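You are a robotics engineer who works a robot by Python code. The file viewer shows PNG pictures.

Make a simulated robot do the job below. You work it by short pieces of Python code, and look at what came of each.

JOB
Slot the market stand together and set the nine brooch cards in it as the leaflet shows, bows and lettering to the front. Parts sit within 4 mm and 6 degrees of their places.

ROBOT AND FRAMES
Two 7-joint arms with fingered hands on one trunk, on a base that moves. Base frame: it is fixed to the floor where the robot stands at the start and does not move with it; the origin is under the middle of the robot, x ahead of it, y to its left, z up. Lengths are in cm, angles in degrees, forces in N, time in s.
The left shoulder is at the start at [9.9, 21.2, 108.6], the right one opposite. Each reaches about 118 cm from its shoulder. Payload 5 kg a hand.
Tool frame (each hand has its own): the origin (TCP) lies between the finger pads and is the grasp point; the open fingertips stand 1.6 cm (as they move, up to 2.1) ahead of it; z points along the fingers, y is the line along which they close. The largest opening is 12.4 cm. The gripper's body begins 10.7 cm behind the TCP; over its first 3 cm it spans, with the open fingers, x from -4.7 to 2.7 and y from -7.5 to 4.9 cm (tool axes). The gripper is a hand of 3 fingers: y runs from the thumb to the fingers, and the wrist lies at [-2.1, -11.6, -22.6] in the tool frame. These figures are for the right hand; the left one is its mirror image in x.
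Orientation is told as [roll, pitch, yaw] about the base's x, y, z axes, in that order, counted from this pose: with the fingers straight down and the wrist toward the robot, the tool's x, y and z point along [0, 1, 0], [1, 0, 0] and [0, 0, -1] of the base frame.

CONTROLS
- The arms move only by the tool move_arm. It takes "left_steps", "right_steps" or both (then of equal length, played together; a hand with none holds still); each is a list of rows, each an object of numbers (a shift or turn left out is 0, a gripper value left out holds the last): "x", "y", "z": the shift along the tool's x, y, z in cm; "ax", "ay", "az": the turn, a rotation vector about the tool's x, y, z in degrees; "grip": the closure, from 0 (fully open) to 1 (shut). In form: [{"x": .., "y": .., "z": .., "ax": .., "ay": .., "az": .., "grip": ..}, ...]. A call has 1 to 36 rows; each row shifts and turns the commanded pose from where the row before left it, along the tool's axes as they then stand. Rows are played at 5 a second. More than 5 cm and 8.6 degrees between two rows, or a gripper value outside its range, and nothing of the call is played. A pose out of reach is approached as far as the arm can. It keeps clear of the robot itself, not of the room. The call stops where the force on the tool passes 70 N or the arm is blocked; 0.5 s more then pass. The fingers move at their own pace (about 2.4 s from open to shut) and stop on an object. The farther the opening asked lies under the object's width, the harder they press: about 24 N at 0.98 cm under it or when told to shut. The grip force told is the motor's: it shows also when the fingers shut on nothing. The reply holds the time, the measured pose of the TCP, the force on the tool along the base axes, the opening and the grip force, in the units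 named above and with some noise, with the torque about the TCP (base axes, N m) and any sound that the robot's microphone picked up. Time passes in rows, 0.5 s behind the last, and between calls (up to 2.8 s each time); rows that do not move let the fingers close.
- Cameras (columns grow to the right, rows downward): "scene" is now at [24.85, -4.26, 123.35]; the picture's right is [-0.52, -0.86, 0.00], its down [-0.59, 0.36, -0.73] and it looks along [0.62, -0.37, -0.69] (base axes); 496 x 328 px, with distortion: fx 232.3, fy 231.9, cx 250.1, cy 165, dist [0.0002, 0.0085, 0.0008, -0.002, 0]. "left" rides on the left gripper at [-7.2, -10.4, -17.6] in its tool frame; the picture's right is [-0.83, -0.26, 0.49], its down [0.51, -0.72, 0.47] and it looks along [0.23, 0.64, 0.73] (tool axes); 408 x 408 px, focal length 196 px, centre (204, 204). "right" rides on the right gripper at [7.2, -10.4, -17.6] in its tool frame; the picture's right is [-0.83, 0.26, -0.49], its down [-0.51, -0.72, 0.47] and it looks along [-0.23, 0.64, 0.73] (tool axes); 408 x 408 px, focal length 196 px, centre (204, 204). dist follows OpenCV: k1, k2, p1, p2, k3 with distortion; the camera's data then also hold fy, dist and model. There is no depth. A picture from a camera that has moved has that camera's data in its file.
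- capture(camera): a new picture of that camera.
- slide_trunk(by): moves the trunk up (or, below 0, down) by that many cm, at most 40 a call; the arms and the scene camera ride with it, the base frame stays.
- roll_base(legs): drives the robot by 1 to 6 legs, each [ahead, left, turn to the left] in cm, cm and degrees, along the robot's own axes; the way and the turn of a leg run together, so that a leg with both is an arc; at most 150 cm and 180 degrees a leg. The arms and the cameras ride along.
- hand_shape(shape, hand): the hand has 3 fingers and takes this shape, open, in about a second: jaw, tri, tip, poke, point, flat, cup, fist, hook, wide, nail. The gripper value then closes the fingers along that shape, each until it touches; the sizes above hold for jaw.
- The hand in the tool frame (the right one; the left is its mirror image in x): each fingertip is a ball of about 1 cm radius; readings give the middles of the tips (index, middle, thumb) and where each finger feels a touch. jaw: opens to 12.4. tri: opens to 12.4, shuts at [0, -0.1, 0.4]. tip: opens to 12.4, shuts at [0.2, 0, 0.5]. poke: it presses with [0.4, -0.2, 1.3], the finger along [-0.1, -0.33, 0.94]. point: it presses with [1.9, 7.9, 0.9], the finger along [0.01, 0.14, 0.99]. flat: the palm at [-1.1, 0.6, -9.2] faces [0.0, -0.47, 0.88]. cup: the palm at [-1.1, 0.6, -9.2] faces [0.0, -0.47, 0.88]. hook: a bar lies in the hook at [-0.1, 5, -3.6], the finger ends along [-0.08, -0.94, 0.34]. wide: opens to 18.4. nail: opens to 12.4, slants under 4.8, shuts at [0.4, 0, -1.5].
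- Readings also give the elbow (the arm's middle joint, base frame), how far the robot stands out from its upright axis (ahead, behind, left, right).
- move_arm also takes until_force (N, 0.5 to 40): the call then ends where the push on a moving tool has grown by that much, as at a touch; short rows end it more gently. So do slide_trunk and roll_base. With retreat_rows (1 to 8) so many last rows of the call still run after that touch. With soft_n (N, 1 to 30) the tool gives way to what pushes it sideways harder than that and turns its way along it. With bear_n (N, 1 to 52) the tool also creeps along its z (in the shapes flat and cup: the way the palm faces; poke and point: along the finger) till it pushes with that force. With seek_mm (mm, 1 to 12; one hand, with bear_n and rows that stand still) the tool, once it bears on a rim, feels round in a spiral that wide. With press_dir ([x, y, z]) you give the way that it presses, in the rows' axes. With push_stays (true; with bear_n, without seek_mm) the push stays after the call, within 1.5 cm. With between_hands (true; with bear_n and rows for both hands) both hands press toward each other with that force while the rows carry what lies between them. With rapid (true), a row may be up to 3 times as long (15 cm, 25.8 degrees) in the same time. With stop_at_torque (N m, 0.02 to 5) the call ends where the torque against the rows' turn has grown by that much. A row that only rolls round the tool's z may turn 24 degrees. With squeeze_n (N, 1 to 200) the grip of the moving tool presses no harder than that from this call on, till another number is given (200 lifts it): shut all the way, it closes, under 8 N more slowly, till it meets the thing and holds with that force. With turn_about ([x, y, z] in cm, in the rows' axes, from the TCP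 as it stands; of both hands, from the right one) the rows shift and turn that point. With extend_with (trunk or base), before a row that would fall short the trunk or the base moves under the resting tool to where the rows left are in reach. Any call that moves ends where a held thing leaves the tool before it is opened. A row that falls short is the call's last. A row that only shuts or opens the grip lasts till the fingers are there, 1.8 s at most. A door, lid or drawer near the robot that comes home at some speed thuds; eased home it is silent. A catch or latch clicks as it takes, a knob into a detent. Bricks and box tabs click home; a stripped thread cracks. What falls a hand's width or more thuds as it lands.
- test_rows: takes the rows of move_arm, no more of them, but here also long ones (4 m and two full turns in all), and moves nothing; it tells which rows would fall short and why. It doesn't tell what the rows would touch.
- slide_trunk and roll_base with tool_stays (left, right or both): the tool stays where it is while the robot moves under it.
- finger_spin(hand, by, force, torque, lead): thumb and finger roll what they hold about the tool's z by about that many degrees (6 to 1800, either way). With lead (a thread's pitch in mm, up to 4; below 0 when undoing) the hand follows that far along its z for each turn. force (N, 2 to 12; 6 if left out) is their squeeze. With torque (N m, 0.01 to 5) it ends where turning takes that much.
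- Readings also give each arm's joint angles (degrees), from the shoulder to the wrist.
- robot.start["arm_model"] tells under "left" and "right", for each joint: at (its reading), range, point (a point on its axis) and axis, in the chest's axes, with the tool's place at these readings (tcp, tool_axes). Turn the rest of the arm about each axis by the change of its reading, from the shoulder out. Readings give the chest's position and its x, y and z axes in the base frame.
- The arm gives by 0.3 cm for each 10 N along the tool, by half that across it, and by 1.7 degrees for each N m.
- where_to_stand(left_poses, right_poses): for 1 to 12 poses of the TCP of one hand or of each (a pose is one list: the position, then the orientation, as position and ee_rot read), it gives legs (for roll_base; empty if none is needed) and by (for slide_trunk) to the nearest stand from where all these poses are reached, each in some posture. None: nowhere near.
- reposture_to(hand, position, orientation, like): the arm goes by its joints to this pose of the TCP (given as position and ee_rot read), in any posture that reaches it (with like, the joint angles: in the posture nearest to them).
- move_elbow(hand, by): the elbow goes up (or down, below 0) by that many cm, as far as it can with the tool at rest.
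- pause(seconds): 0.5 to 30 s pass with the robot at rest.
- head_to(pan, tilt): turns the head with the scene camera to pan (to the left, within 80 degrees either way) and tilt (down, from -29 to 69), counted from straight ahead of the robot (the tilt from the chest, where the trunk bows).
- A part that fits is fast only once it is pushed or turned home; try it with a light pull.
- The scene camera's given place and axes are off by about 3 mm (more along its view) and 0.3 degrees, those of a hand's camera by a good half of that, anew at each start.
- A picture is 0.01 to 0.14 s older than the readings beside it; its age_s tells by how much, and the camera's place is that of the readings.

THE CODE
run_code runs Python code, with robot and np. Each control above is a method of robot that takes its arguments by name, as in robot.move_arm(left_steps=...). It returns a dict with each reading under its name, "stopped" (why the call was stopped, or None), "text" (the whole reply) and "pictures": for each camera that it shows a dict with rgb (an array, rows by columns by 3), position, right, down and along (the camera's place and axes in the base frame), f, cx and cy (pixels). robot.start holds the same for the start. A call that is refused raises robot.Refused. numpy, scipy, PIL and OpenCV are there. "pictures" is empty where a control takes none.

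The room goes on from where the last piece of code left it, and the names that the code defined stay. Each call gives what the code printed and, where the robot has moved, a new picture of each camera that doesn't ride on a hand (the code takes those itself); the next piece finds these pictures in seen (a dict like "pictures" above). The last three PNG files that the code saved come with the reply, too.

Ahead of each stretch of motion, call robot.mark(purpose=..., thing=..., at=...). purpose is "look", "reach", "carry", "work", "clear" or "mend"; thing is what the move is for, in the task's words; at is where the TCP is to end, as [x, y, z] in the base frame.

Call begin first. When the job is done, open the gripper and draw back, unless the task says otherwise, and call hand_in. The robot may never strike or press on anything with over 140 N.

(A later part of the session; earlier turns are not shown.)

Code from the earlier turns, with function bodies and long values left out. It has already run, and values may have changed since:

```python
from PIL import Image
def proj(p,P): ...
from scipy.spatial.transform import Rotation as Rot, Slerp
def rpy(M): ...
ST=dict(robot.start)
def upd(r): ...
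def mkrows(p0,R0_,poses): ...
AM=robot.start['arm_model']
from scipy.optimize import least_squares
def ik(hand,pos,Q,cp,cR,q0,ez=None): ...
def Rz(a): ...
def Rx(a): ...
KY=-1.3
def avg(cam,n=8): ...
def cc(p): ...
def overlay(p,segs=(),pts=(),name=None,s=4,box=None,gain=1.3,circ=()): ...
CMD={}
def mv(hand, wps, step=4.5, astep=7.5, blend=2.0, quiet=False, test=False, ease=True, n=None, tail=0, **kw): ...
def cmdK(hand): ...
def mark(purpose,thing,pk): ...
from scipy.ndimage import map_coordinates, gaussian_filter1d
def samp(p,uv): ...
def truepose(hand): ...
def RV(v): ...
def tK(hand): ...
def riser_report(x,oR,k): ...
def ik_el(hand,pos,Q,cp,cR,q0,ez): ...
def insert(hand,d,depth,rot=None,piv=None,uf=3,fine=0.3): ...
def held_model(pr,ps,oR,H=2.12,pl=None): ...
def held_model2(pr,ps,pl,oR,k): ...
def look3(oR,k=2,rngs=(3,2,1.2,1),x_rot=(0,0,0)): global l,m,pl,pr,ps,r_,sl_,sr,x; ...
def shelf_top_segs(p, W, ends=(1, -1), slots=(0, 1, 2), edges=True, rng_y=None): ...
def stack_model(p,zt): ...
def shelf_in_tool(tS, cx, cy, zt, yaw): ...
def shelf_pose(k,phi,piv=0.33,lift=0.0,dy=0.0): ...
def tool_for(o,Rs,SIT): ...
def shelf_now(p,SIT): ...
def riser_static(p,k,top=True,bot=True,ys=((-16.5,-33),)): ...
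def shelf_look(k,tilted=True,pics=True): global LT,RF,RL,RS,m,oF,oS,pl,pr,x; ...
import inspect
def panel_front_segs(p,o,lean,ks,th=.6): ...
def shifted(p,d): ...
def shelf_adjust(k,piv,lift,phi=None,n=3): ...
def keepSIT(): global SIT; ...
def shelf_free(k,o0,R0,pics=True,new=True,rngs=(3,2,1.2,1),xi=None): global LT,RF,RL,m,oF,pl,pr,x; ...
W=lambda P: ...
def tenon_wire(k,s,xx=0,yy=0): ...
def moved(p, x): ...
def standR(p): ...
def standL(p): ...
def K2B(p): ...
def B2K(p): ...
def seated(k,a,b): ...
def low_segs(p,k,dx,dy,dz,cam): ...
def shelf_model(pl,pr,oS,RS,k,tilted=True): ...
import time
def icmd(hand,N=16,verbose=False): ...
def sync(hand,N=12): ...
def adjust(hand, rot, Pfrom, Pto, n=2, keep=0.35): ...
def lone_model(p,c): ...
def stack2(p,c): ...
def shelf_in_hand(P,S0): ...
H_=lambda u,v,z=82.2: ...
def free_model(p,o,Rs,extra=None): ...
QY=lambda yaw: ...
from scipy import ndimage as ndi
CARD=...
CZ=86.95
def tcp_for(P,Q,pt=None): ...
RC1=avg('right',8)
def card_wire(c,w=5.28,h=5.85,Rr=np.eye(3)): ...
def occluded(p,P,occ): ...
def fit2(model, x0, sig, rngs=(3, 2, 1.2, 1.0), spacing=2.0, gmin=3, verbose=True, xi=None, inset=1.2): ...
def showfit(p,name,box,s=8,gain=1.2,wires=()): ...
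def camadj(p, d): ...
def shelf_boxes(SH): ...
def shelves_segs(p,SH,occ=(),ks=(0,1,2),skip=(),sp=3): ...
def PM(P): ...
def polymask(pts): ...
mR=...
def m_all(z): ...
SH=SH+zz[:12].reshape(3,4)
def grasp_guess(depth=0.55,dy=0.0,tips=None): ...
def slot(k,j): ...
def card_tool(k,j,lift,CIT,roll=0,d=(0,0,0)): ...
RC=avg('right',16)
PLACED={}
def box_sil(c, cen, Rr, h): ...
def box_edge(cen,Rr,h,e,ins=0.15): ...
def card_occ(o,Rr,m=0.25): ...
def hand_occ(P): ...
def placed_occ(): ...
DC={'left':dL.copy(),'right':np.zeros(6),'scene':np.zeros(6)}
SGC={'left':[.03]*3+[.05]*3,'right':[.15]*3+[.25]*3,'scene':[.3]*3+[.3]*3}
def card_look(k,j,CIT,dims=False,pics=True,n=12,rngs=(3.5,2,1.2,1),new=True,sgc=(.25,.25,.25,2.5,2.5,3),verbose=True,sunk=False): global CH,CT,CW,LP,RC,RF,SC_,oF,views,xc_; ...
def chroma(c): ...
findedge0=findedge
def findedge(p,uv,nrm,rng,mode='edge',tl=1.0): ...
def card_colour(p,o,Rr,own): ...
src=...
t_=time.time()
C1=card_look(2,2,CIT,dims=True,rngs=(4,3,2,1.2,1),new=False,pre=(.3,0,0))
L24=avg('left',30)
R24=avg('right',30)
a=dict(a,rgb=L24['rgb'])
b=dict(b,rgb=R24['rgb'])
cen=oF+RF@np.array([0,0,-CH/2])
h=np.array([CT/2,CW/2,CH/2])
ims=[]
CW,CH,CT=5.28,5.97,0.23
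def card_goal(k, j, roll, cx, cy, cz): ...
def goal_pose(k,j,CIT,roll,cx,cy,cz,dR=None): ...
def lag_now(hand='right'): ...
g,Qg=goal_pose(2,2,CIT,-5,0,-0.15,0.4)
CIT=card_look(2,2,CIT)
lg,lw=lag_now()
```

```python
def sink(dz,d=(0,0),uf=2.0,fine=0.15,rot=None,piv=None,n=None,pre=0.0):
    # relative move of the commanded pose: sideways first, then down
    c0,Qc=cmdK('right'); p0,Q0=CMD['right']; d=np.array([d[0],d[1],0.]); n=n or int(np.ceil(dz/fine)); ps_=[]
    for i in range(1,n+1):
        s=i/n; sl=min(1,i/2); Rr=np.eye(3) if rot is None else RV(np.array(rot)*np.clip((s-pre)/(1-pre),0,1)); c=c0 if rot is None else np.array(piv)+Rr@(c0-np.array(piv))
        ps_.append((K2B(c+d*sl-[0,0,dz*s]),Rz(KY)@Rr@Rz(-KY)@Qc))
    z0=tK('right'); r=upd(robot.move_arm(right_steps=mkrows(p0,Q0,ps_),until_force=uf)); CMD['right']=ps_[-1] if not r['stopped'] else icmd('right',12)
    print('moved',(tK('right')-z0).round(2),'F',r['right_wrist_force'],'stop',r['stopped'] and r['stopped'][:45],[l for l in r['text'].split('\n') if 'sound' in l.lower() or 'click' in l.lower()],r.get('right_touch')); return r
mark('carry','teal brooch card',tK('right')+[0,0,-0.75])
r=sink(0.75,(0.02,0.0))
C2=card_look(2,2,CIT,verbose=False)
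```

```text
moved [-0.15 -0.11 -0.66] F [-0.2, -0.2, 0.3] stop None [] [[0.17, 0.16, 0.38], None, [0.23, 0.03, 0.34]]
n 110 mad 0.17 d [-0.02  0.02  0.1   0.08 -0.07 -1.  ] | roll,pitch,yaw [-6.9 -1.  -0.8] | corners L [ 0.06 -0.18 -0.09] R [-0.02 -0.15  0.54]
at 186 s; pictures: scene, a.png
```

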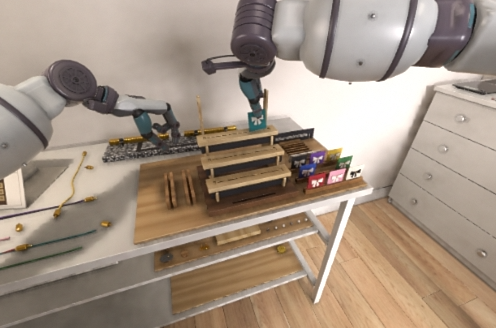

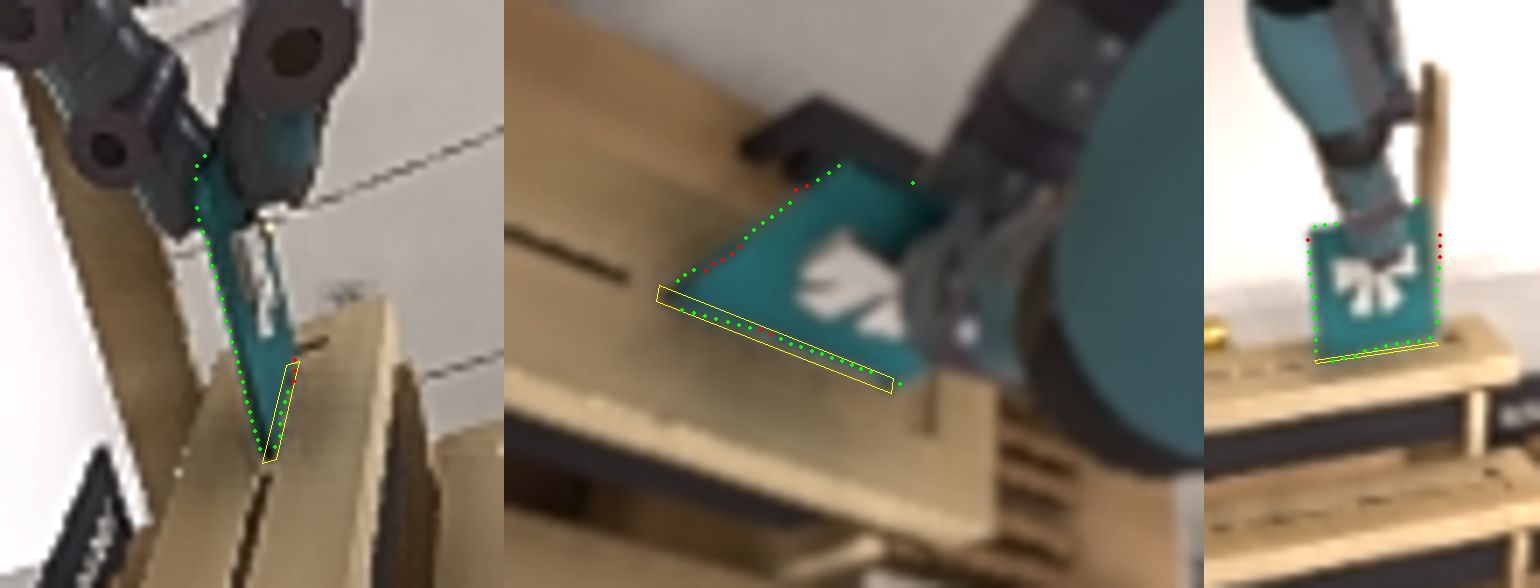

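```python
import cv2
def corners_from(k,j,CIT,P=None,dR=None):
    P=RC if P is None else P; dR=DC['right_last'] if dR is None else dR; o0,R0=shelf_now(P,CIT); c=np.array([65.4,-24.7,91.]); o=c+RV(dR[3:])@(o0-c)+dR[:3]; Rr=RV(dR[3:])@R0
    s0=slot(k,j); Rs=Rz(SH[k][3]); return [(Rs.T@(o+Rr@np.array([0,s*CW/2,-CH])-s0)-[0,s*CW/2,0]).round(2) for s in (1,-1)]
def bow_shift(P0,P1,CIT):
    o,Rr=shelf_now(P0,CIT); p=PM(P0); poly=proj(p,[o+Rr@np.array([-.3,yy,zz_]) for yy,zz_ in ((2.3,-1.2),(2.3,-4.6),(-1.2,-4.6),(-1.2,-1.2))])
    mk=np.zeros((408,408),np.uint8); cv2.fillPoly(mk,[poly.round().astype(np.int32)],1); mk=(mk>0)&~mR
    A=P0['rgb'].astype(float).mean(2); B=P1['rgb'].astype(float).mean(2); vv,uu=np.nonzero(mk)
    f=lambda z:ndi.map_coordinates(B,[vv+z[1],uu+z[0]],order=3)*z[2]+z[3]-A[vv,uu]
    s=least_squares(f,[0.01,0.01,1,0]); return s.x[:2].round(2),np.sqrt(np.mean(s.fun**2)).round(1)
print(corners_from(2,2,CIT),DC['right_last'].round(2),bow_shift(R24,RC,CIT))
a,b,s_=card_look.cams; ims=[]
o,Rr=oF,RF
for p,hw,hh,s in ((a,14,16,24),(b,26,16,24)):
    uv=proj(p,[oF+RF@np.array([0,0,-CH*.92])])[0].astype(int); bx=(uv[0]-hw,uv[1]-hh,uv[0]+hw,uv[1]+hh); ims.append(overlay(p,s=s,box=bx,gain=1.5))
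Image.fromarray(np.hstack(ims)).save('a.png')
```

```text
[array([ 0.04, -0.21, -0.19]), array([ 0.05, -0.17,  0.45])] [0.28 0.05 0.01 0.11 0.05 0.03] (array([ 0.01, -0.01]), np.float64(3.8))
at 186 s; pictures: a.png
```

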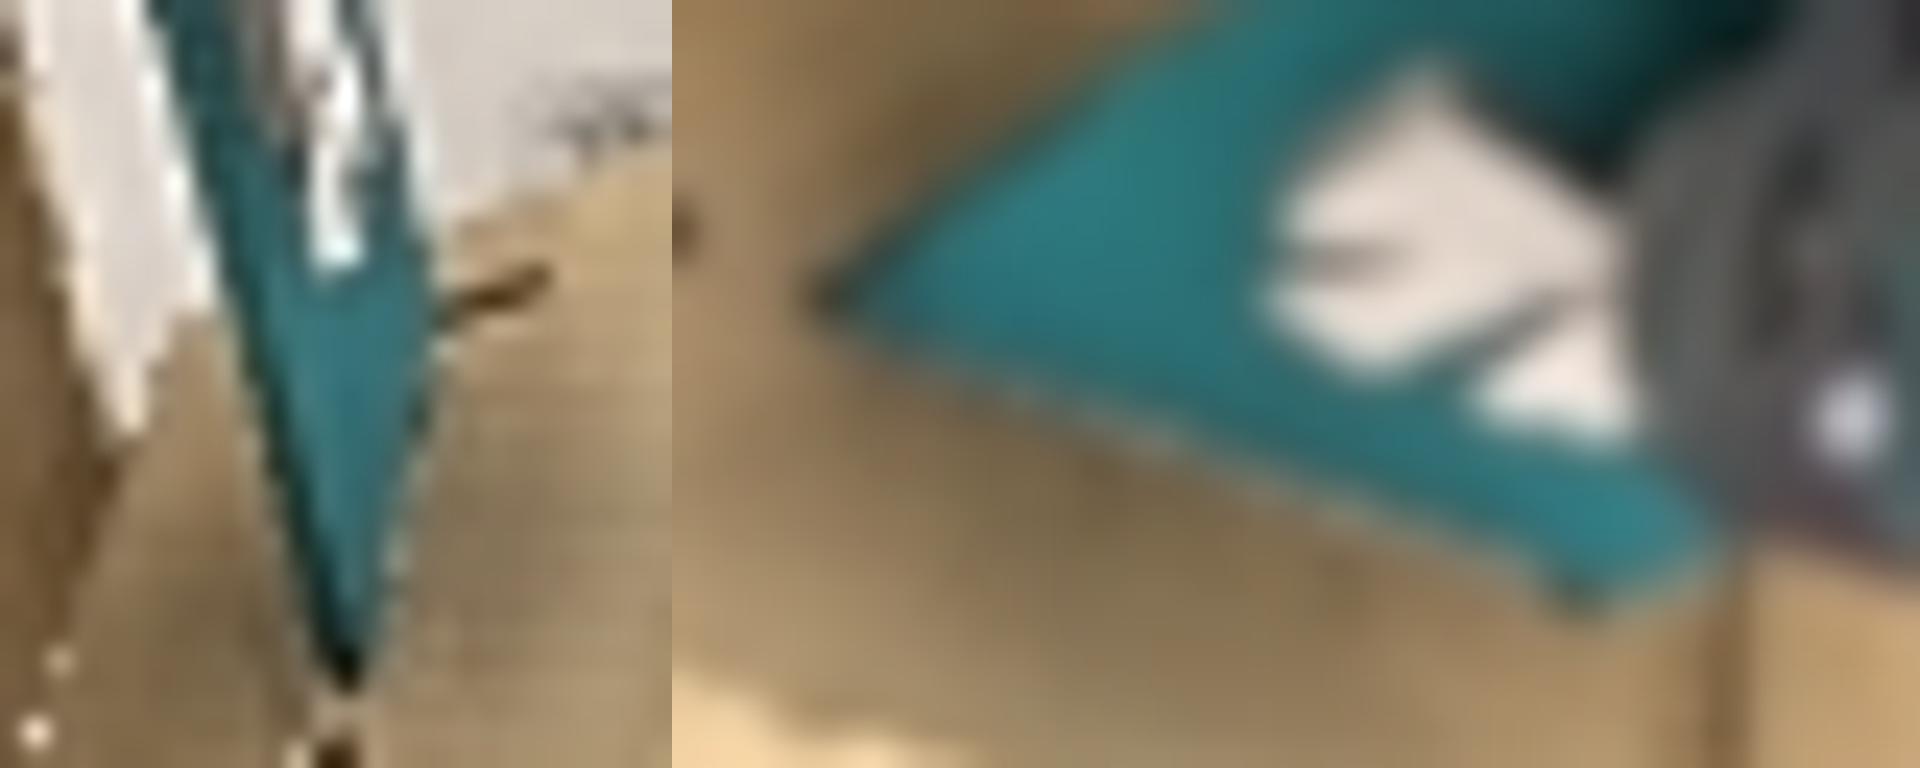

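```python
mark('carry','teal brooch card',tK('right')+[0,0.2,-0.3])
r=sink(0.3,(-0.02,0.2),n=3)
C2=card_look(2,2,CIT,verbose=False); print(corners_from(2,2,CIT),DC['right_last'].round(2),bow_shift(R24,RC,CIT))
```

```text
moved [ 0.29  0.22 -0.35] F [-0.1, -1.6, -0.1] stop None [] [[0.21, 0.21, 0.39], None, [0.15, 0.03, 0.27]]
n 80 mad 0.13 d [-0.01  0.01 -0.04 -0.17 -0.3  -0.31] | roll,pitch,yaw [-7.  -1.2 -0.1] | corners L [ 0.07 -0.04 -0.64] R [0.05 0.   0.01]
[array([ 0.04, -0.02, -0.59]), array([0.05, 0.01, 0.04])] [-0.01  0.03 -0.03  0.23  0.08 -0.04] (array([0.16, 0.02]), np.float64(3.7))
at 187 s; pictures: scene, a.png
```

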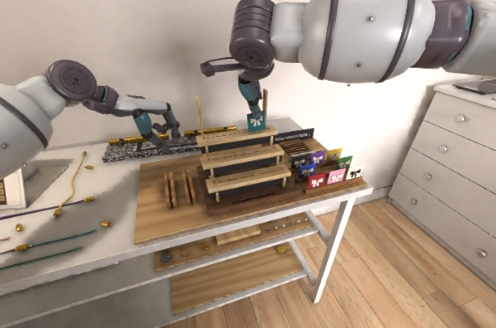

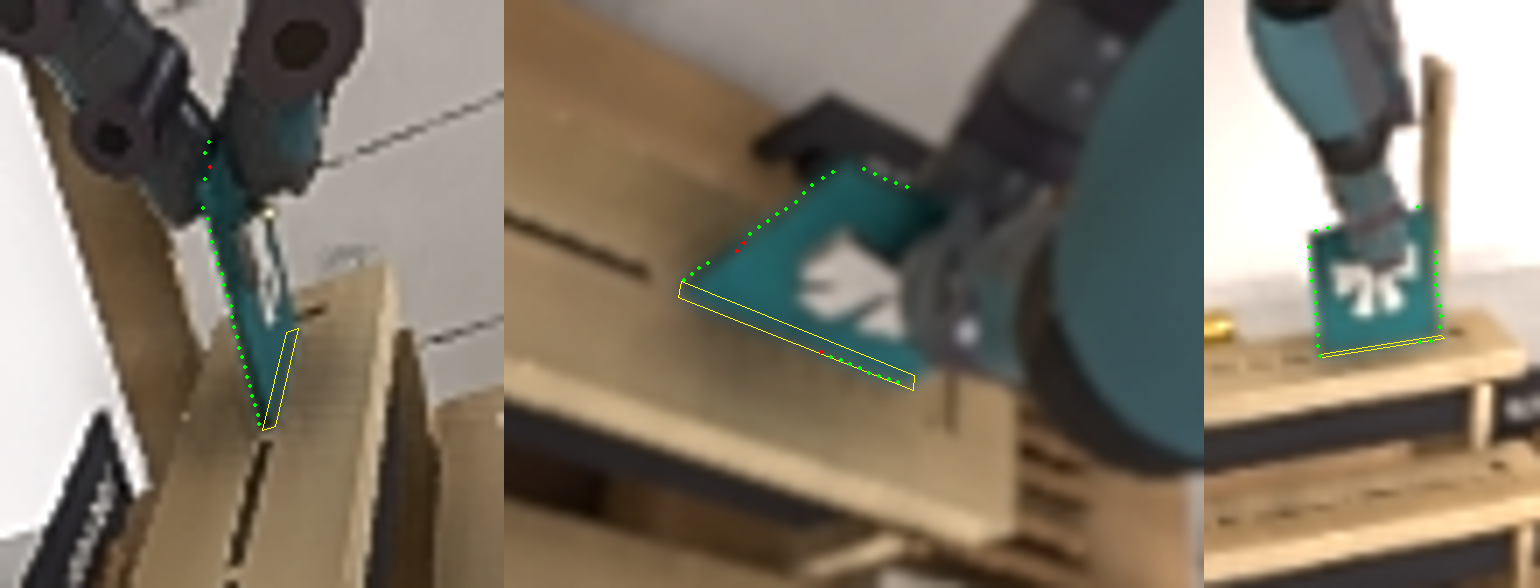

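```python
def keys(K,piv,uf=3.0):
    # K: rows of (roll about x, dx, dy, dz), cumulative, turning about piv
    c0,Qc=cmdK('right'); p0,Q0=CMD['right']; ps_=[(K2B(np.array(piv)+Rx(a)@(c0-np.array(piv))+np.array(d)),Rz(KY)@Rx(a)@Rz(-KY)@Qc) for a,*d in K]
    r=upd(robot.move_arm(right_steps=mkrows(p0,Q0,ps_),until_force=uf)); CMD['right']=ps_[-1] if not r['stopped'] else icmd('right',12)
    print('F',r['right_wrist_force'],'stop',r['stopped'] and r['stopped'][:20],'of',len(K),[l for l in r['text'].split('\n') if 'sound' in l.lower() or 'click' in l.lower()],r.get('right_touch'),r['time_s']); return r
piv=slot(2,2)+[0,2.7,0]
mark('carry','teal brooch card',tK('right')+[0,-0.55,-0.55])
r=keys([(1.5,0,0,0),(3,0,0,-.02),(4.5,0,0,-.05),(6,0,0,-.1),(6,0,0,-.22),(6,0,0,-.34),(6,0,0,-.46),(6,0,0,-.58)],piv,3.0)
C2=card_look(2,2,CIT,verbose=False); print(corners_from(2,2,CIT),DC['right_last'].round(2),bow_shift(R24,RC,CIT))
```

```text
F [0.2, -0.6, 1.4] stop None of 8 [] [[0.18, 0.21, 0.47], None, [0.17, 0.02, 0.39]] 188.6
n 56 mad 0.08 d [ 0.08 -0.06 -0.01  1.02  0.64  1.08] | roll,pitch,yaw [ 0.3 -0.3  1.2] | corners L [ 0.03  0.04 -1.04] R [ 0.15  0.04 -1.08]
[array([ 0.07, -0.01, -1.08]), array([ 0.08, -0.01, -1.02])] [ 0.13 -0.06  0.01  0.3   0.14  0.02] (array([ 0.  , -0.03]), np.float64(5.1))
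at 189 s; pictures: scene, a.png
```

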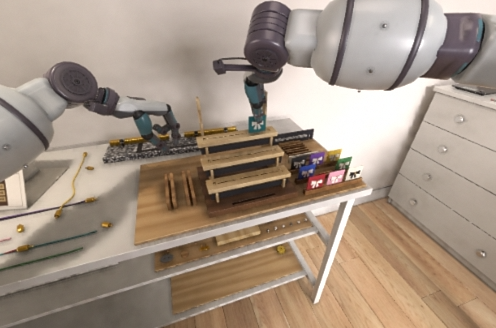

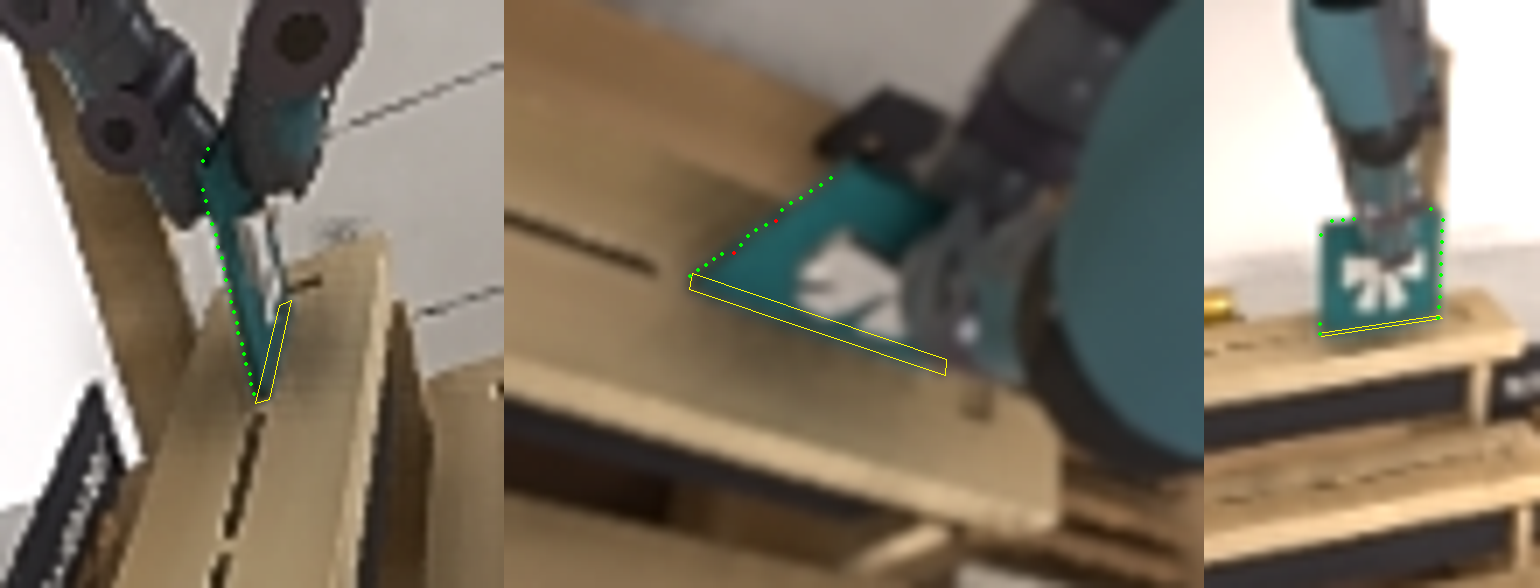

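```python
SD=1.0; PLACED['teal']=(2,2); CITS={'teal':CIT}
Rc_=Rot.from_matrix([C1[1],CIT[1]]).mean().as_matrix(); CG=(np.array([0.0,0.17,-0.22]),Rc_)
QC=Rz(KY)@CG[1].T; print(rpy(QC))
def rack_pose(name):
    o=np.array([CARD[name][0]-0.05,CARD[name][1]-0.15,CZ]); return tool_for(o,np.eye(3),CG)[0]
def rack_check(name):
    global RC1
    RC1=avg('right',6); p=PM(RC1); uv=proj(p,[(*CARD[name],CZ-2)])[0].astype(int)
    overlay(p,sum([card_wire((CARD[k][0],CARD[k][1]-.15,CZ)) for k in CARD if k not in PLACED],[]),name='b.png',s=5,box=(uv[0]-80,uv[1]-55,uv[0]+60,uv[1]+55),gain=1.3)
def to_rack(name,via,last):
    mark('clear',last+' brooch card',tK('right')+[0,0,2])
    r=upd(robot.move_arm(right_steps=[{'grip':0.875}])); sync('right'); c0,Qc=cmdK('right'); g=rack_pose(name)
    mark('reach',name+' brooch card',g+[0,0,2.1])
    wps=[(c0+[-.1,0,2.0],Qc)]+[(v,QC) for v in via(c0)]+[(g+[0,0.3,4.2],QC),(g+[0,0,2.1],QC)]
    t=mv('right',wps,step=4,astep=7,test=True); assert 'every row' in t
    r=mv('right',wps,step=4,astep=7); rack_check(name); return r
r=to_rack('cream',lambda c0:[(66,-31.3,102.6),(59.5,-45,97)],'teal')
LP=avg('left',6); overlay(PM(LP),name='a.png',s=5,box=(200,0,408,200),gain=1.2);
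```

```text
[ -6.95935356  -6.45108074 -13.16659431]
11 every row is in reach
right fingertips at the last pose, as now bent (base frame): [[56.2, -55.8, 88.5], [53.3, -55.8, 94.9], [52.5, -55.1, 88.2]]
right K [ 55.   -55.9   88.72] rot [-7.0, -6.4, -13.1] F [0.6, 0.0, -0.2] M [0.03, 0.02, 0.02] gap 1.62 gf 0.0 t 192.8 stop None []
at 193 s; pictures: scene, b.png, a.png
```

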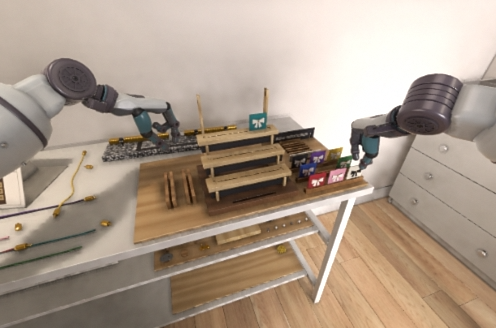

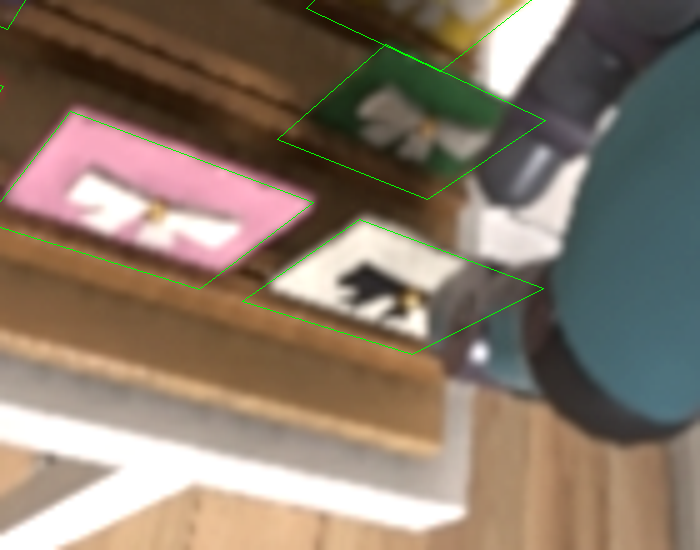

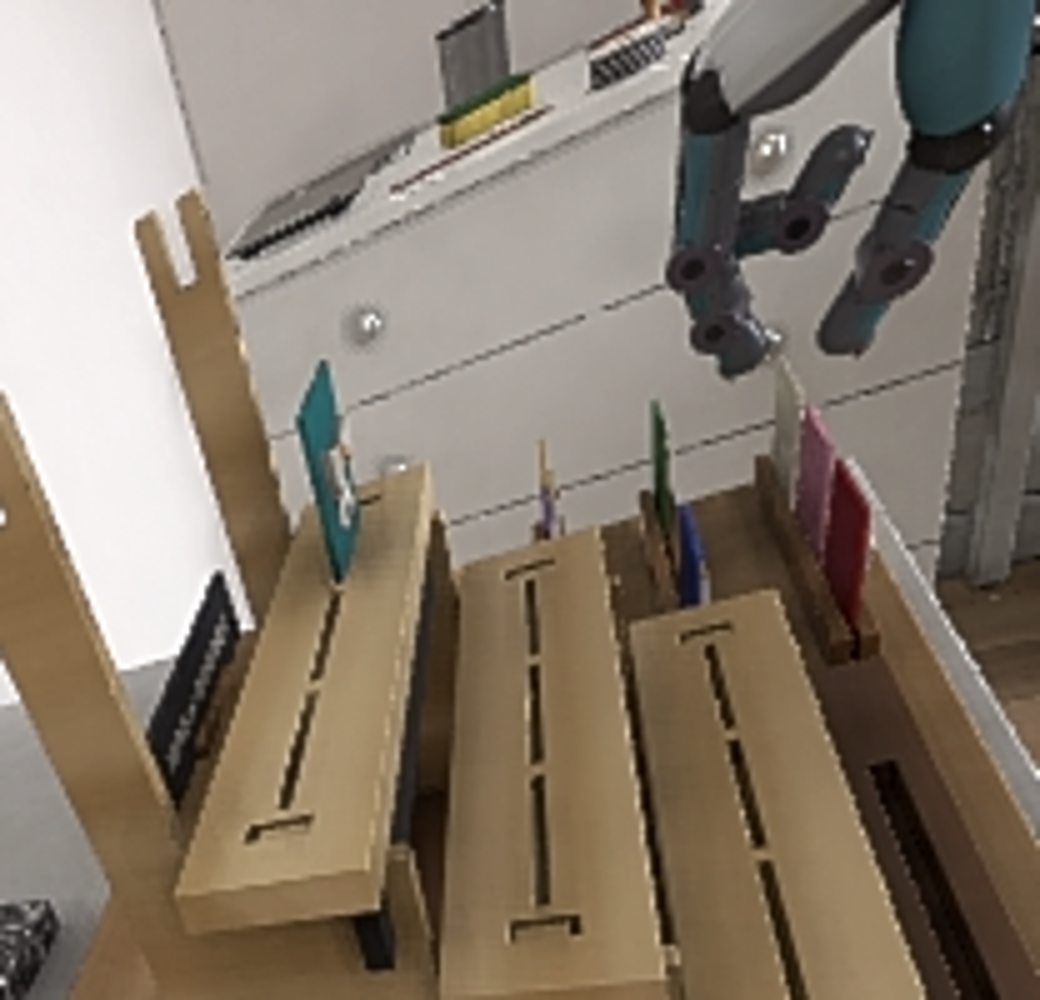

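```python
def pick(name):
    g=rack_pose(name); mark('reach',name+' brooch card',g)
    r=mv('right',[(g,QC)],step=0.8,until_force=3,quiet=True); assert not r['stopped'],r['stopped']
    r=upd(robot.move_arm(right_steps=[{'grip':1.0}])); print('grip',r['right_grasp_force'],r['right_fingertips'],r.get('right_touch'),r['right_wrist_force']); assert r.get('right_touch')
DR0=np.array([0.1,0.0,-0.05,0.15,0.07,-0.03]); DC['right']=DR0.copy(); DC['left']=np.array([-.05,.07,0,.22,.26,-.06]); DC['scene']=np.array([-.1,0,.09,.15,-.1,.05])
def carry(name,k,j,via,h=0.75,roll=-6):
    global CIT,R24
    c0,Qc=cmdK('right'); hv,QH=goal_pose(k,j,CG,roll,0.0,-0.17,h,DR0); mark('carry',name+' brooch card',hv)
    wps=[(c0+[0,0,1.6],Qc),(c0+[0.1,0.1,7],Qc)]+[(v,Qv if Qv is not None else QH) for v,Qv in via(c0,hv,Qc)]+[(hv,QH)]
    t=mv('right',wps,step=3.4,astep=6,test=True); assert 'every row' in t
    r=mv('right',wps,step=3.4,astep=6); print(r['right_fingertips'],r['right_joint angles'])
    CIT=card_look(k,j,CG,verbose=False,rngs=(4,3,2,1.2,1)); R24=RC; print(DC['right_last'].round(2),CIT[0].round(2),Rot.from_matrix(CIT[1]@CG[1].T).as_rotvec(degrees=True).round(1))
pick('cream')
carry('cream',2,1,lambda c0,hv,Qc:[((60,-42,100),Qc),((65.5,-28,102.8),None),(hv+[-2.2,0,0.9],None),(hv+[-0.4,0,0.45],None)])
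```

```text
grip 22.9 [[0.85, 0.78, 0.61], [-1.33, -0.34, -6.1], [0.2, -0.73, 0.31]] [[0.63, 0.14, 0.51], None, [0.32, -0.03, 0.4]] [0.8, -0.9, -0.1]
15 every row is in reach
right fingertips at the last pose, as now bent (base frame): [[71.4, -23.9, 101.1], [69.2, -23.9, 107.8], [69.8, -24.1, 101.3]]
right K [ 70.14 -24.16 101.54] rot [-13.1, -7.8, -12.4] F [-0.1, -0.4, 0.8] M [-0.01, -0.01, 0.04] gap 0.0 gf 23.8 t 199.0 stop None ['right_touch: [[0.32, 0.22, 0.5], -, [0.2, -0.05, 0.46]]']
[[0.35, 0.81, 0.52], [-1.28, -0.35, -7.09], [-0.01, -0.72, 0.33]] [-34.3, 137.3, 81.0, 105.9, 58.6, -89.7, 71.1]
n 92 mad 0.12 d [-0.05 -0.02  0.04 -1.36  1.51  1.77] | roll,pitch,yaw [-7.3  1.6  1.5] | corners L [-0.24 -0.29  0.66] R [-0.09 -0.25  1.33]
[ 0.18 -0.01 -0.06  0.16  0.22 -0.06] [-0.04  0.13 -0.26] [ 0.7 -1.4 -2.2]
at 199 s; pictures: scene, a.png
```

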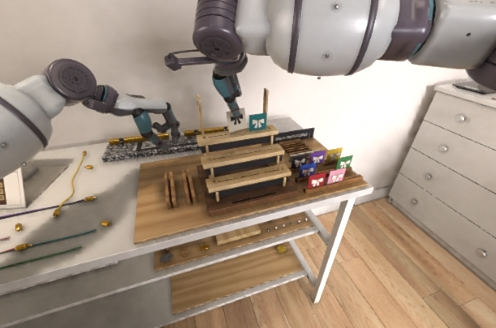

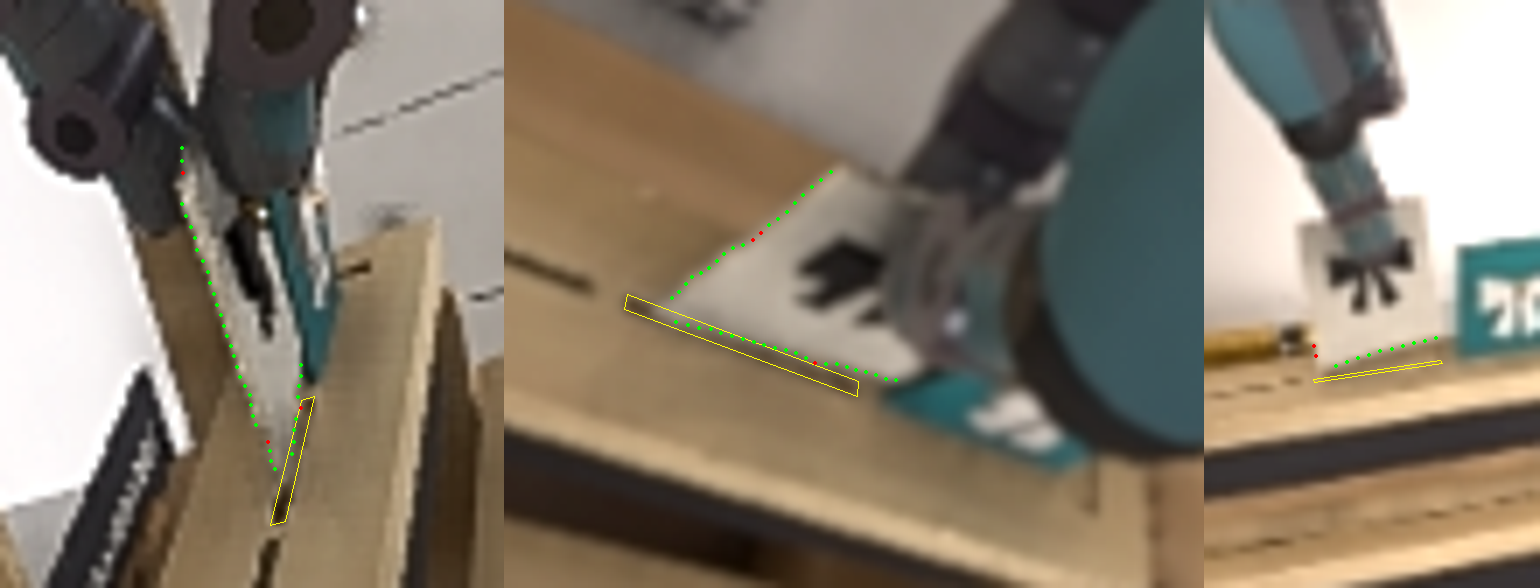

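```python
def align(name,k,j,h=0.3,roll=-6.3,cx=0.02,cy=-0.18,n=3,keep=0.5,pics=True):
    global CIT,R24
    lg,lw=lag_now(); g,Qg=goal_pose(k,j,CIT,roll,cx,cy,h)
    # the hand's true place is known from the picture: use the usual camera offset for the target
    dl=DC['right_last']; g2,_=goal_pose(k,j,CIT,roll,cx,cy,h,0.5*(dl+DR0)); print('lag',lg.round(2),lw.round(2),'camoff',(dl-DR0)[:3].round(2),'move',(g-tK('right')).round(2))
    mark('carry',name+' brooch card',g)
    # commanded minus real (picture-based) pose, part of which stays
    real=tK('right')+(dl-DR0)[:3]; lag=cmdK('right')[0]-real; g0,_=goal_pose(k,j,CIT,roll,cx,cy,h,np.r_[DR0[:3],dl[3:]]); print('real lag',lag.round(2))
    r=mv('right',[(g0+keep*lag,RV(0.8*lw)@Qg)],step=0.5,astep=3,n=n,quiet=True)
    C=card_look(k,j,CIT,verbose=False,rngs=(2.5,1.5,1),pics=pics); print('by hand',corners_from(k,j,CIT),DC['right_last'].round(2),bow_shift(R24,RC,CIT)); CIT=C
    print('real lag after',(cmdK('right')[0]-tK('right')-(DC['right_last']-DR0)[:3]).round(2))
align('cream',2,1,keep=0.8)
```

```text
lag [ 0.13 -0.1   0.07] [-0.19  0.09  0.08] camoff [ 0.08 -0.01 -0.01] move [ 0.05  0.   -0.4 ]
real lag [ 0.05 -0.09  0.08]
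n 99 mad 0.1 d [-0.07  0.09  0.09  0.02 -0.43 -0.54] | roll,pitch,yaw [-6.  -0.4 -0.6] | corners L [ 0.01 -0.02  0.41] R [-0.05  0.01  0.97]
by hand [array([ 0.02, -0.12,  0.32]), array([ 0.01, -0.09,  0.88])] [ 0.08  0.12 -0.09  0.12  0.23 -0.03] (array([-0.1 , -0.16]), np.float64(3.0))
real lag after [ 0.04 -0.1   0.04]
at 200 s; pictures: scene, a.png
```

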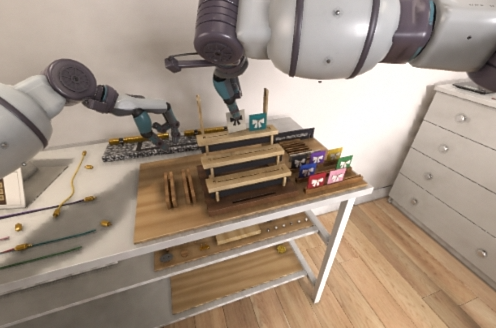

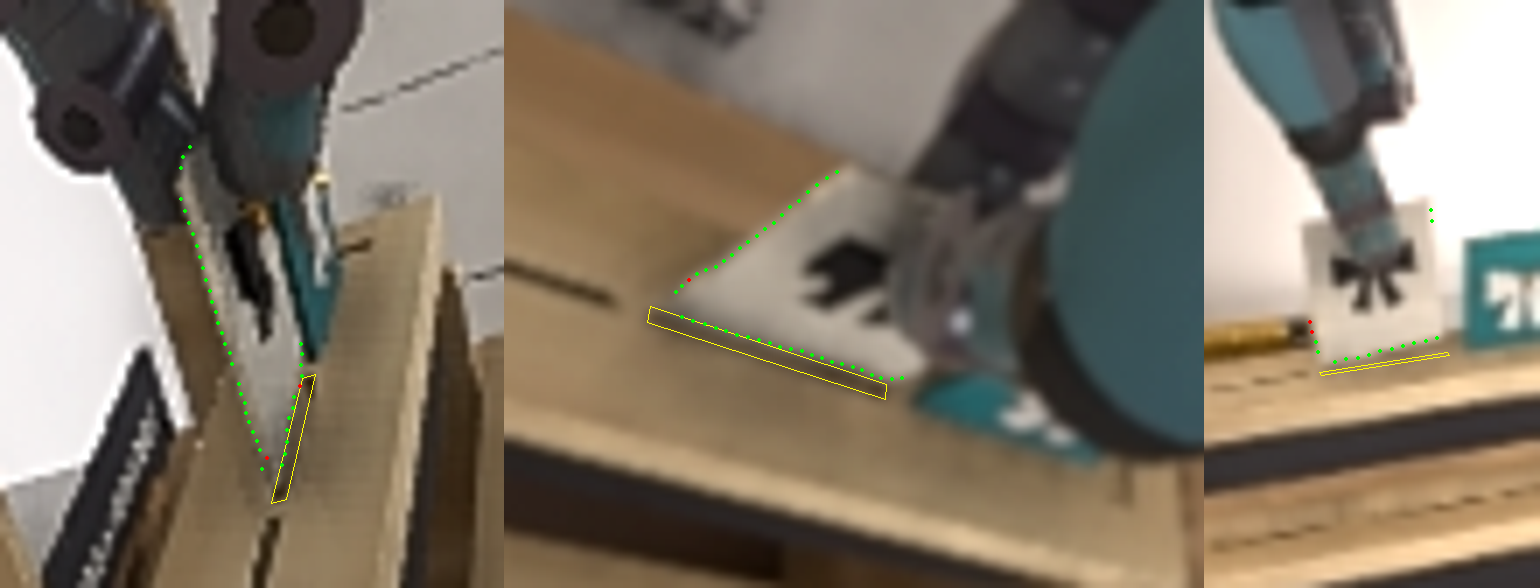

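```python
def seat(name,k,j,cL=None,roll=None,cx=0.03,uf=2.5,extra=0.0):
    global CIT
    cor=card_look.cor if cL is None else None; cL=np.array(cor[0] if cL is None else cL,float)
    roll=roll or np.degrees(np.arcsin((cor[1][2]-cor[0][2])/CW)); dx=cx-cL[0]; y1=-0.17-cL[1]; y2=0.0-cL[1]; z=cL[2]; d1=0.42
    piv=slot(k,j)+[cL[0],CW/2+cL[1],z+d1]; K=[]; n=max(3,int(np.ceil((z+0.2)/0.16)))
    for i in range(1,n+1): s=min(1,i/1.5); K.append((0,dx*s,y1*s,-(z+0.2)*i/n if i>1 else -0.08))
    K+=[(0,dx,(y1+y2)/2,-(z+0.32)),(0,dx,y2,-(z+d1))]
    K+=[(roll*s,dx,y2,-(z+d1+.12*s)) for s in (.25,.5,.75,1)]+[(roll,dx,y2-0.02,-(z+d)) for d in (.7,.85,.97,1.08+extra)]
    mark('carry',name+' brooch card',tK('right')+[dx,y2-0.55,-z-1.25])
    r=keys(K,piv,uf); C=card_look(k,j,CIT,verbose=False,rngs=(2.5,1.5,1)); print('by hand',corners_from(k,j,CIT),bow_shift(R24,RC,CIT)); return r
R24=RC; r=seat('cream',2,1,cL=(0.015,-0.07,0.37),roll=6)
```

```text
F [-0.9, -0.7, 0.6] stop None of 14 [] [[0.26, 0.18, 0.5], None, [0.18, -0.06, 0.44]] 203.0
n 56 mad 0.17 d [ 0.04 -0.    0.   -0.39  0.73 -0.15] | roll,pitch,yaw [-0.8  0.3 -0.9] | corners L [ 0.03 -0.09 -0.95] R [-0.05 -0.09 -0.88]
by hand [array([ 0.06, -0.05, -0.93]), array([-0.01, -0.05, -0.9 ])] (array([0.22, 0.05]), np.float64(8.4))
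at 203 s; pictures: scene, a.png
```

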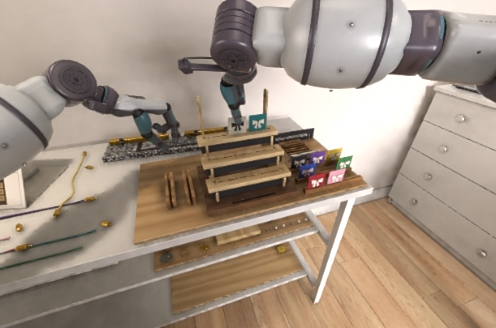

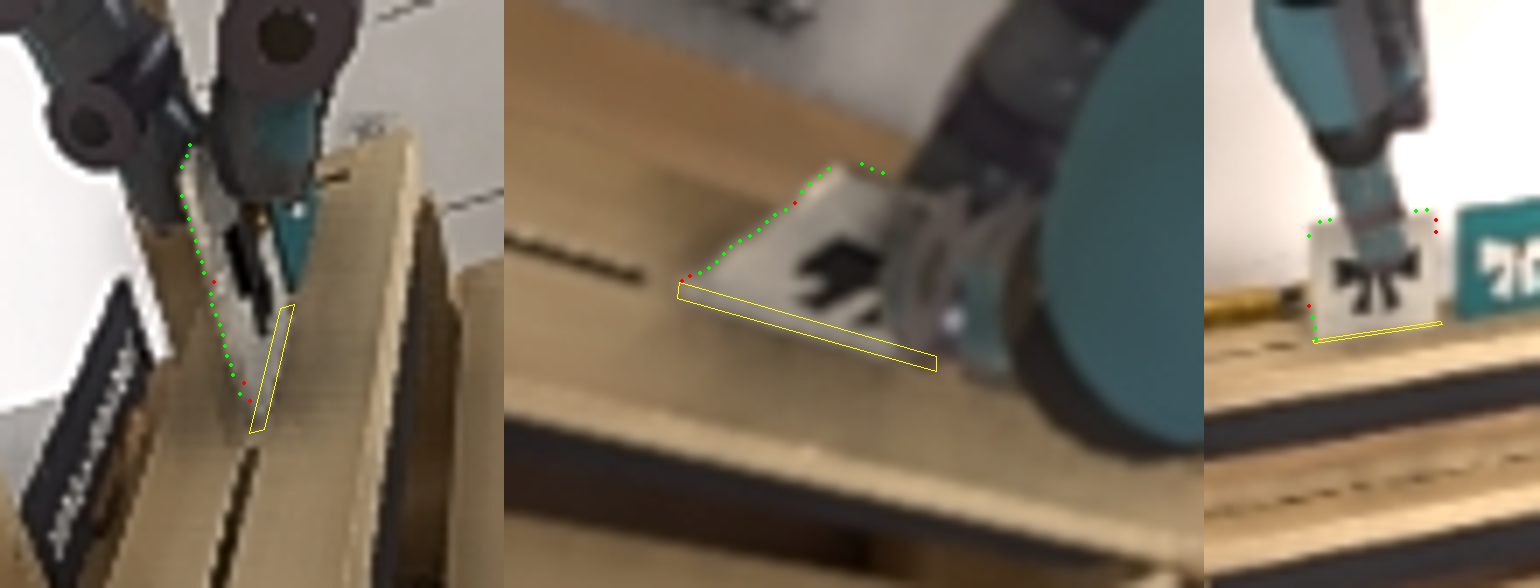

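```python
PLACED['cream']=(2,1); CITS['cream']=CIT; print(ST['right_joint angles'],AM['right']['range'])
for k in (2,1,0):
  for ex in (0,6):
    hv,QH=goal_pose(k,0,CG,-6,0,-0.17,0.75,DR0); QH=Rz(KY)@Rx(ex)@Rz(-KY)@QH
    q,e,mg,el=ik('right',K2B(hv),QH,np.array(ST['chest position']),np.array(ST['chest axes']).T,np.array(ST['right_joint angles']))
    print(k,ex,q.round(0),round(e,2),round(mg,1),el.round(0)); mv('right',[(hv+[-4,0,2.5],QH),(hv,QH)],test=True)
print(ST['right_elbow'])
```

```text
[-37.2, 134.0, 82.6, 107.7, 57.5, -85.8, 76.2] [[-66.0, 170.0], [-23.0, 147.0], [-147.0, 147.0], [2.0, 144.0], [-164.0, 164.0], [-115.0, 115.0], [-172.0, 172.0]]
2 0 [-42. 143.  91. 104.  55. -97.  71.] 0.0 3.7 [ 37. -52. 117.]
5 every row is in reach
right fingertips at the last pose, as now bent (base frame): [[71.4, -18.2, 101.2], [69.3, -17.7, 108.8], [69.9, -18.2, 101.3]]
2 6 [-46. 141.  96. 105.  55. -95.  72.] 0.0 5.8 [ 37. -53. 115.]
5 every row is in reach
right fingertips at the last pose, as now bent (base frame): [[71.4, -18.1, 101.2], [69.3, -18.4, 108.8], [69.9, -18.1, 101.3]]
1 0 [-43. 140.  88. 113.  54. -98.  78.] 0.0 6.6 [ 36. -54. 117.]
5 every row is in reach
right fingertips at the last pose, as now bent (base frame): [[66.4, -18.1, 97.2], [64.3, -17.6, 104.7], [64.8, -18.1, 97.2]]
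1 6 [-46. 138.  93. 114.  54. -96.  79.] 0.0 9.1 [ 35. -55. 114.]
5 every row is in reach
right fingertips at the last pose, as now bent (base frame): [[66.4, -18.1, 97.2], [64.3, -18.4, 104.8], [64.8, -18.1, 97.3]]
0 0 [-42. 139.  83. 121.  53. -99.  86.] 0.0 8.3 [ 35. -55. 116.]
6 every row is in reach
right fingertips at the last pose, as now bent (base frame): [[61.4, -18.0, 93.1], [59.4, -17.5, 100.7], [59.9, -18.0, 93.2]]
0 6 [-46. 136.  89. 122.  53. -97.  86.] 0.0 11.3 [ 34. -57. 114.]
6 every row is in reach
right fingertips at the last pose, as now bent (base frame): [[61.4, -18.0, 93.1], [59.3, -18.3, 100.7], [59.9, -18.0, 93.2]]
[32.06, -57.68, 118.85]
at 203 s; pictures: scene
```

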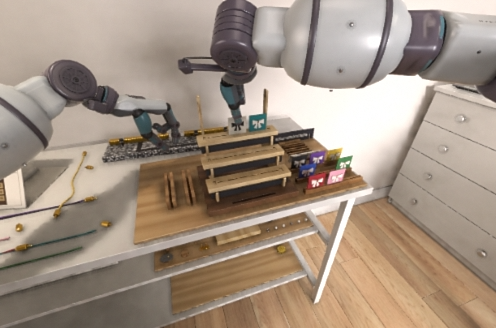

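```python
RG=Rot.from_matrix([C1[1],CITS['teal'][1],CITS['cream'][1],CITS['cream'][1]]).mean().as_matrix(); PIN=np.array([0.13,0.08,0.39])
def set_grasp(delta):
    global CG,QC
    Rr=RG@Rx(-delta); off=RG.T@(np.array([-0.02,0.16,-0.23])-PIN); CG=(PIN+Rr@off,Rr); QC=Rz(KY)@Rr.T; print(off.round(2),rpy(QC))
set_grasp(6)
r=to_rack('purple',lambda c0:[(66,-26.5,102.6),(63.5,-40,99)],'cream')
```

```text
[-0.01 -0.08  0.64] [ -0.31344732  -5.42201124 -14.5453526 ]
10 every row is in reach
right fingertips at the last pose, as now bent (base frame): [[66.2, -49.5, 88.6], [63.3, -50.3, 94.8], [62.7, -48.8, 88.4]]
right K [ 64.82 -49.27  89.23] rot [-0.3, -5.2, -14.4] F [-0.4, 0.7, -0.4] M [0.01, -0.04, 0.0] gap 1.87 gf 0.0 t 207.3 stop None []
at 207 s; pictures: scene, b.png
```

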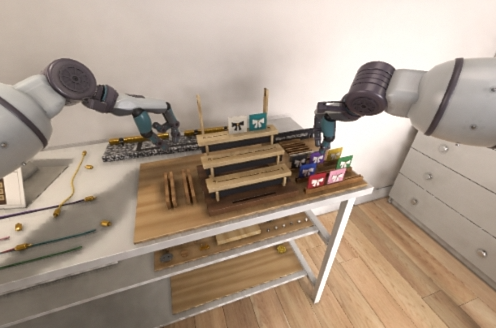

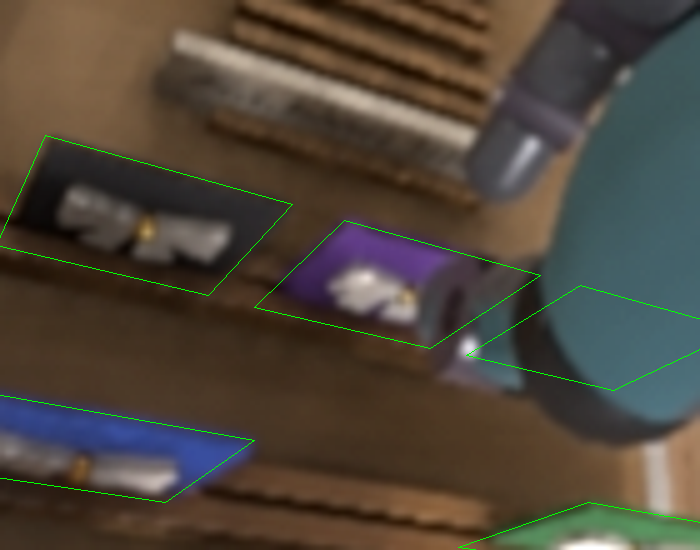

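```python
print(lag_now()[0].round(2),cmdK('right')[0].round(2),rack_pose('purple').round(2))
pick('purple'); print(tK('right').round(2))
carry('purple',2,0,lambda c0,hv,Qc:[((64.5,-42,100),Qc),((65.5,-30,102.8),Qc),((66.3,-20,102.8),None),(hv+[-2.0,0,0.9],None),(hv+[-0.4,0,0.45],None)])
```

```text
[-0.04  0.13 -0.27] [ 64.86 -49.3   88.88] [ 64.87 -49.29  86.69]
grip 23.5 [[0.23, 1.01, 0.56], [-1.28, -0.41, -5.97], [0.03, -0.79, 0.17]] [[0.2, 0.3, 0.36], None, [0.2, -0.03, 0.33]] [0.9, 0.3, 0.2]
[ 64.81 -49.36  86.79]
14 every row is in reach
right fingertips at the last pose, as now bent (base frame): [[71.5, -18.3, 101.3], [69.3, -18.6, 107.6], [69.8, -18.2, 101.4]]
right K [ 70.27 -18.31 101.8 ] rot [-6.4, -6.9, -14.1] F [0.1, -0.4, 0.8] M [0.02, 0.02, 0.02] gap 0.22 gf 23.8 t 213.6 stop None ['right_touch: [[0.17, 0.25, 0.45], -, [0.18, -0.04, 0.33]]']
[[0.27, 0.86, 0.42], [-1.12, -0.42, -7.05], [-0.04, -0.78, 0.17]] [-35.5, 140.9, 83.4, 104.9, 60.9, -88.5, 77.5]
n 128 mad 0.11 d [-0.06  0.04 -0.04 -0.   -1.14  0.42] | roll,pitch,yaw [-5.9 -0.9  0.1] | corners L [ 0.13 -0.3   0.84] R [ 0.13 -0.27  1.38]
[ 0.23 -0.01 -0.12  0.09  0.26 -0.12] [ 0.07  0.08 -0.22] [-1.1  0.3 -0.3]
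at 214 s; pictures: scene, a.png
```

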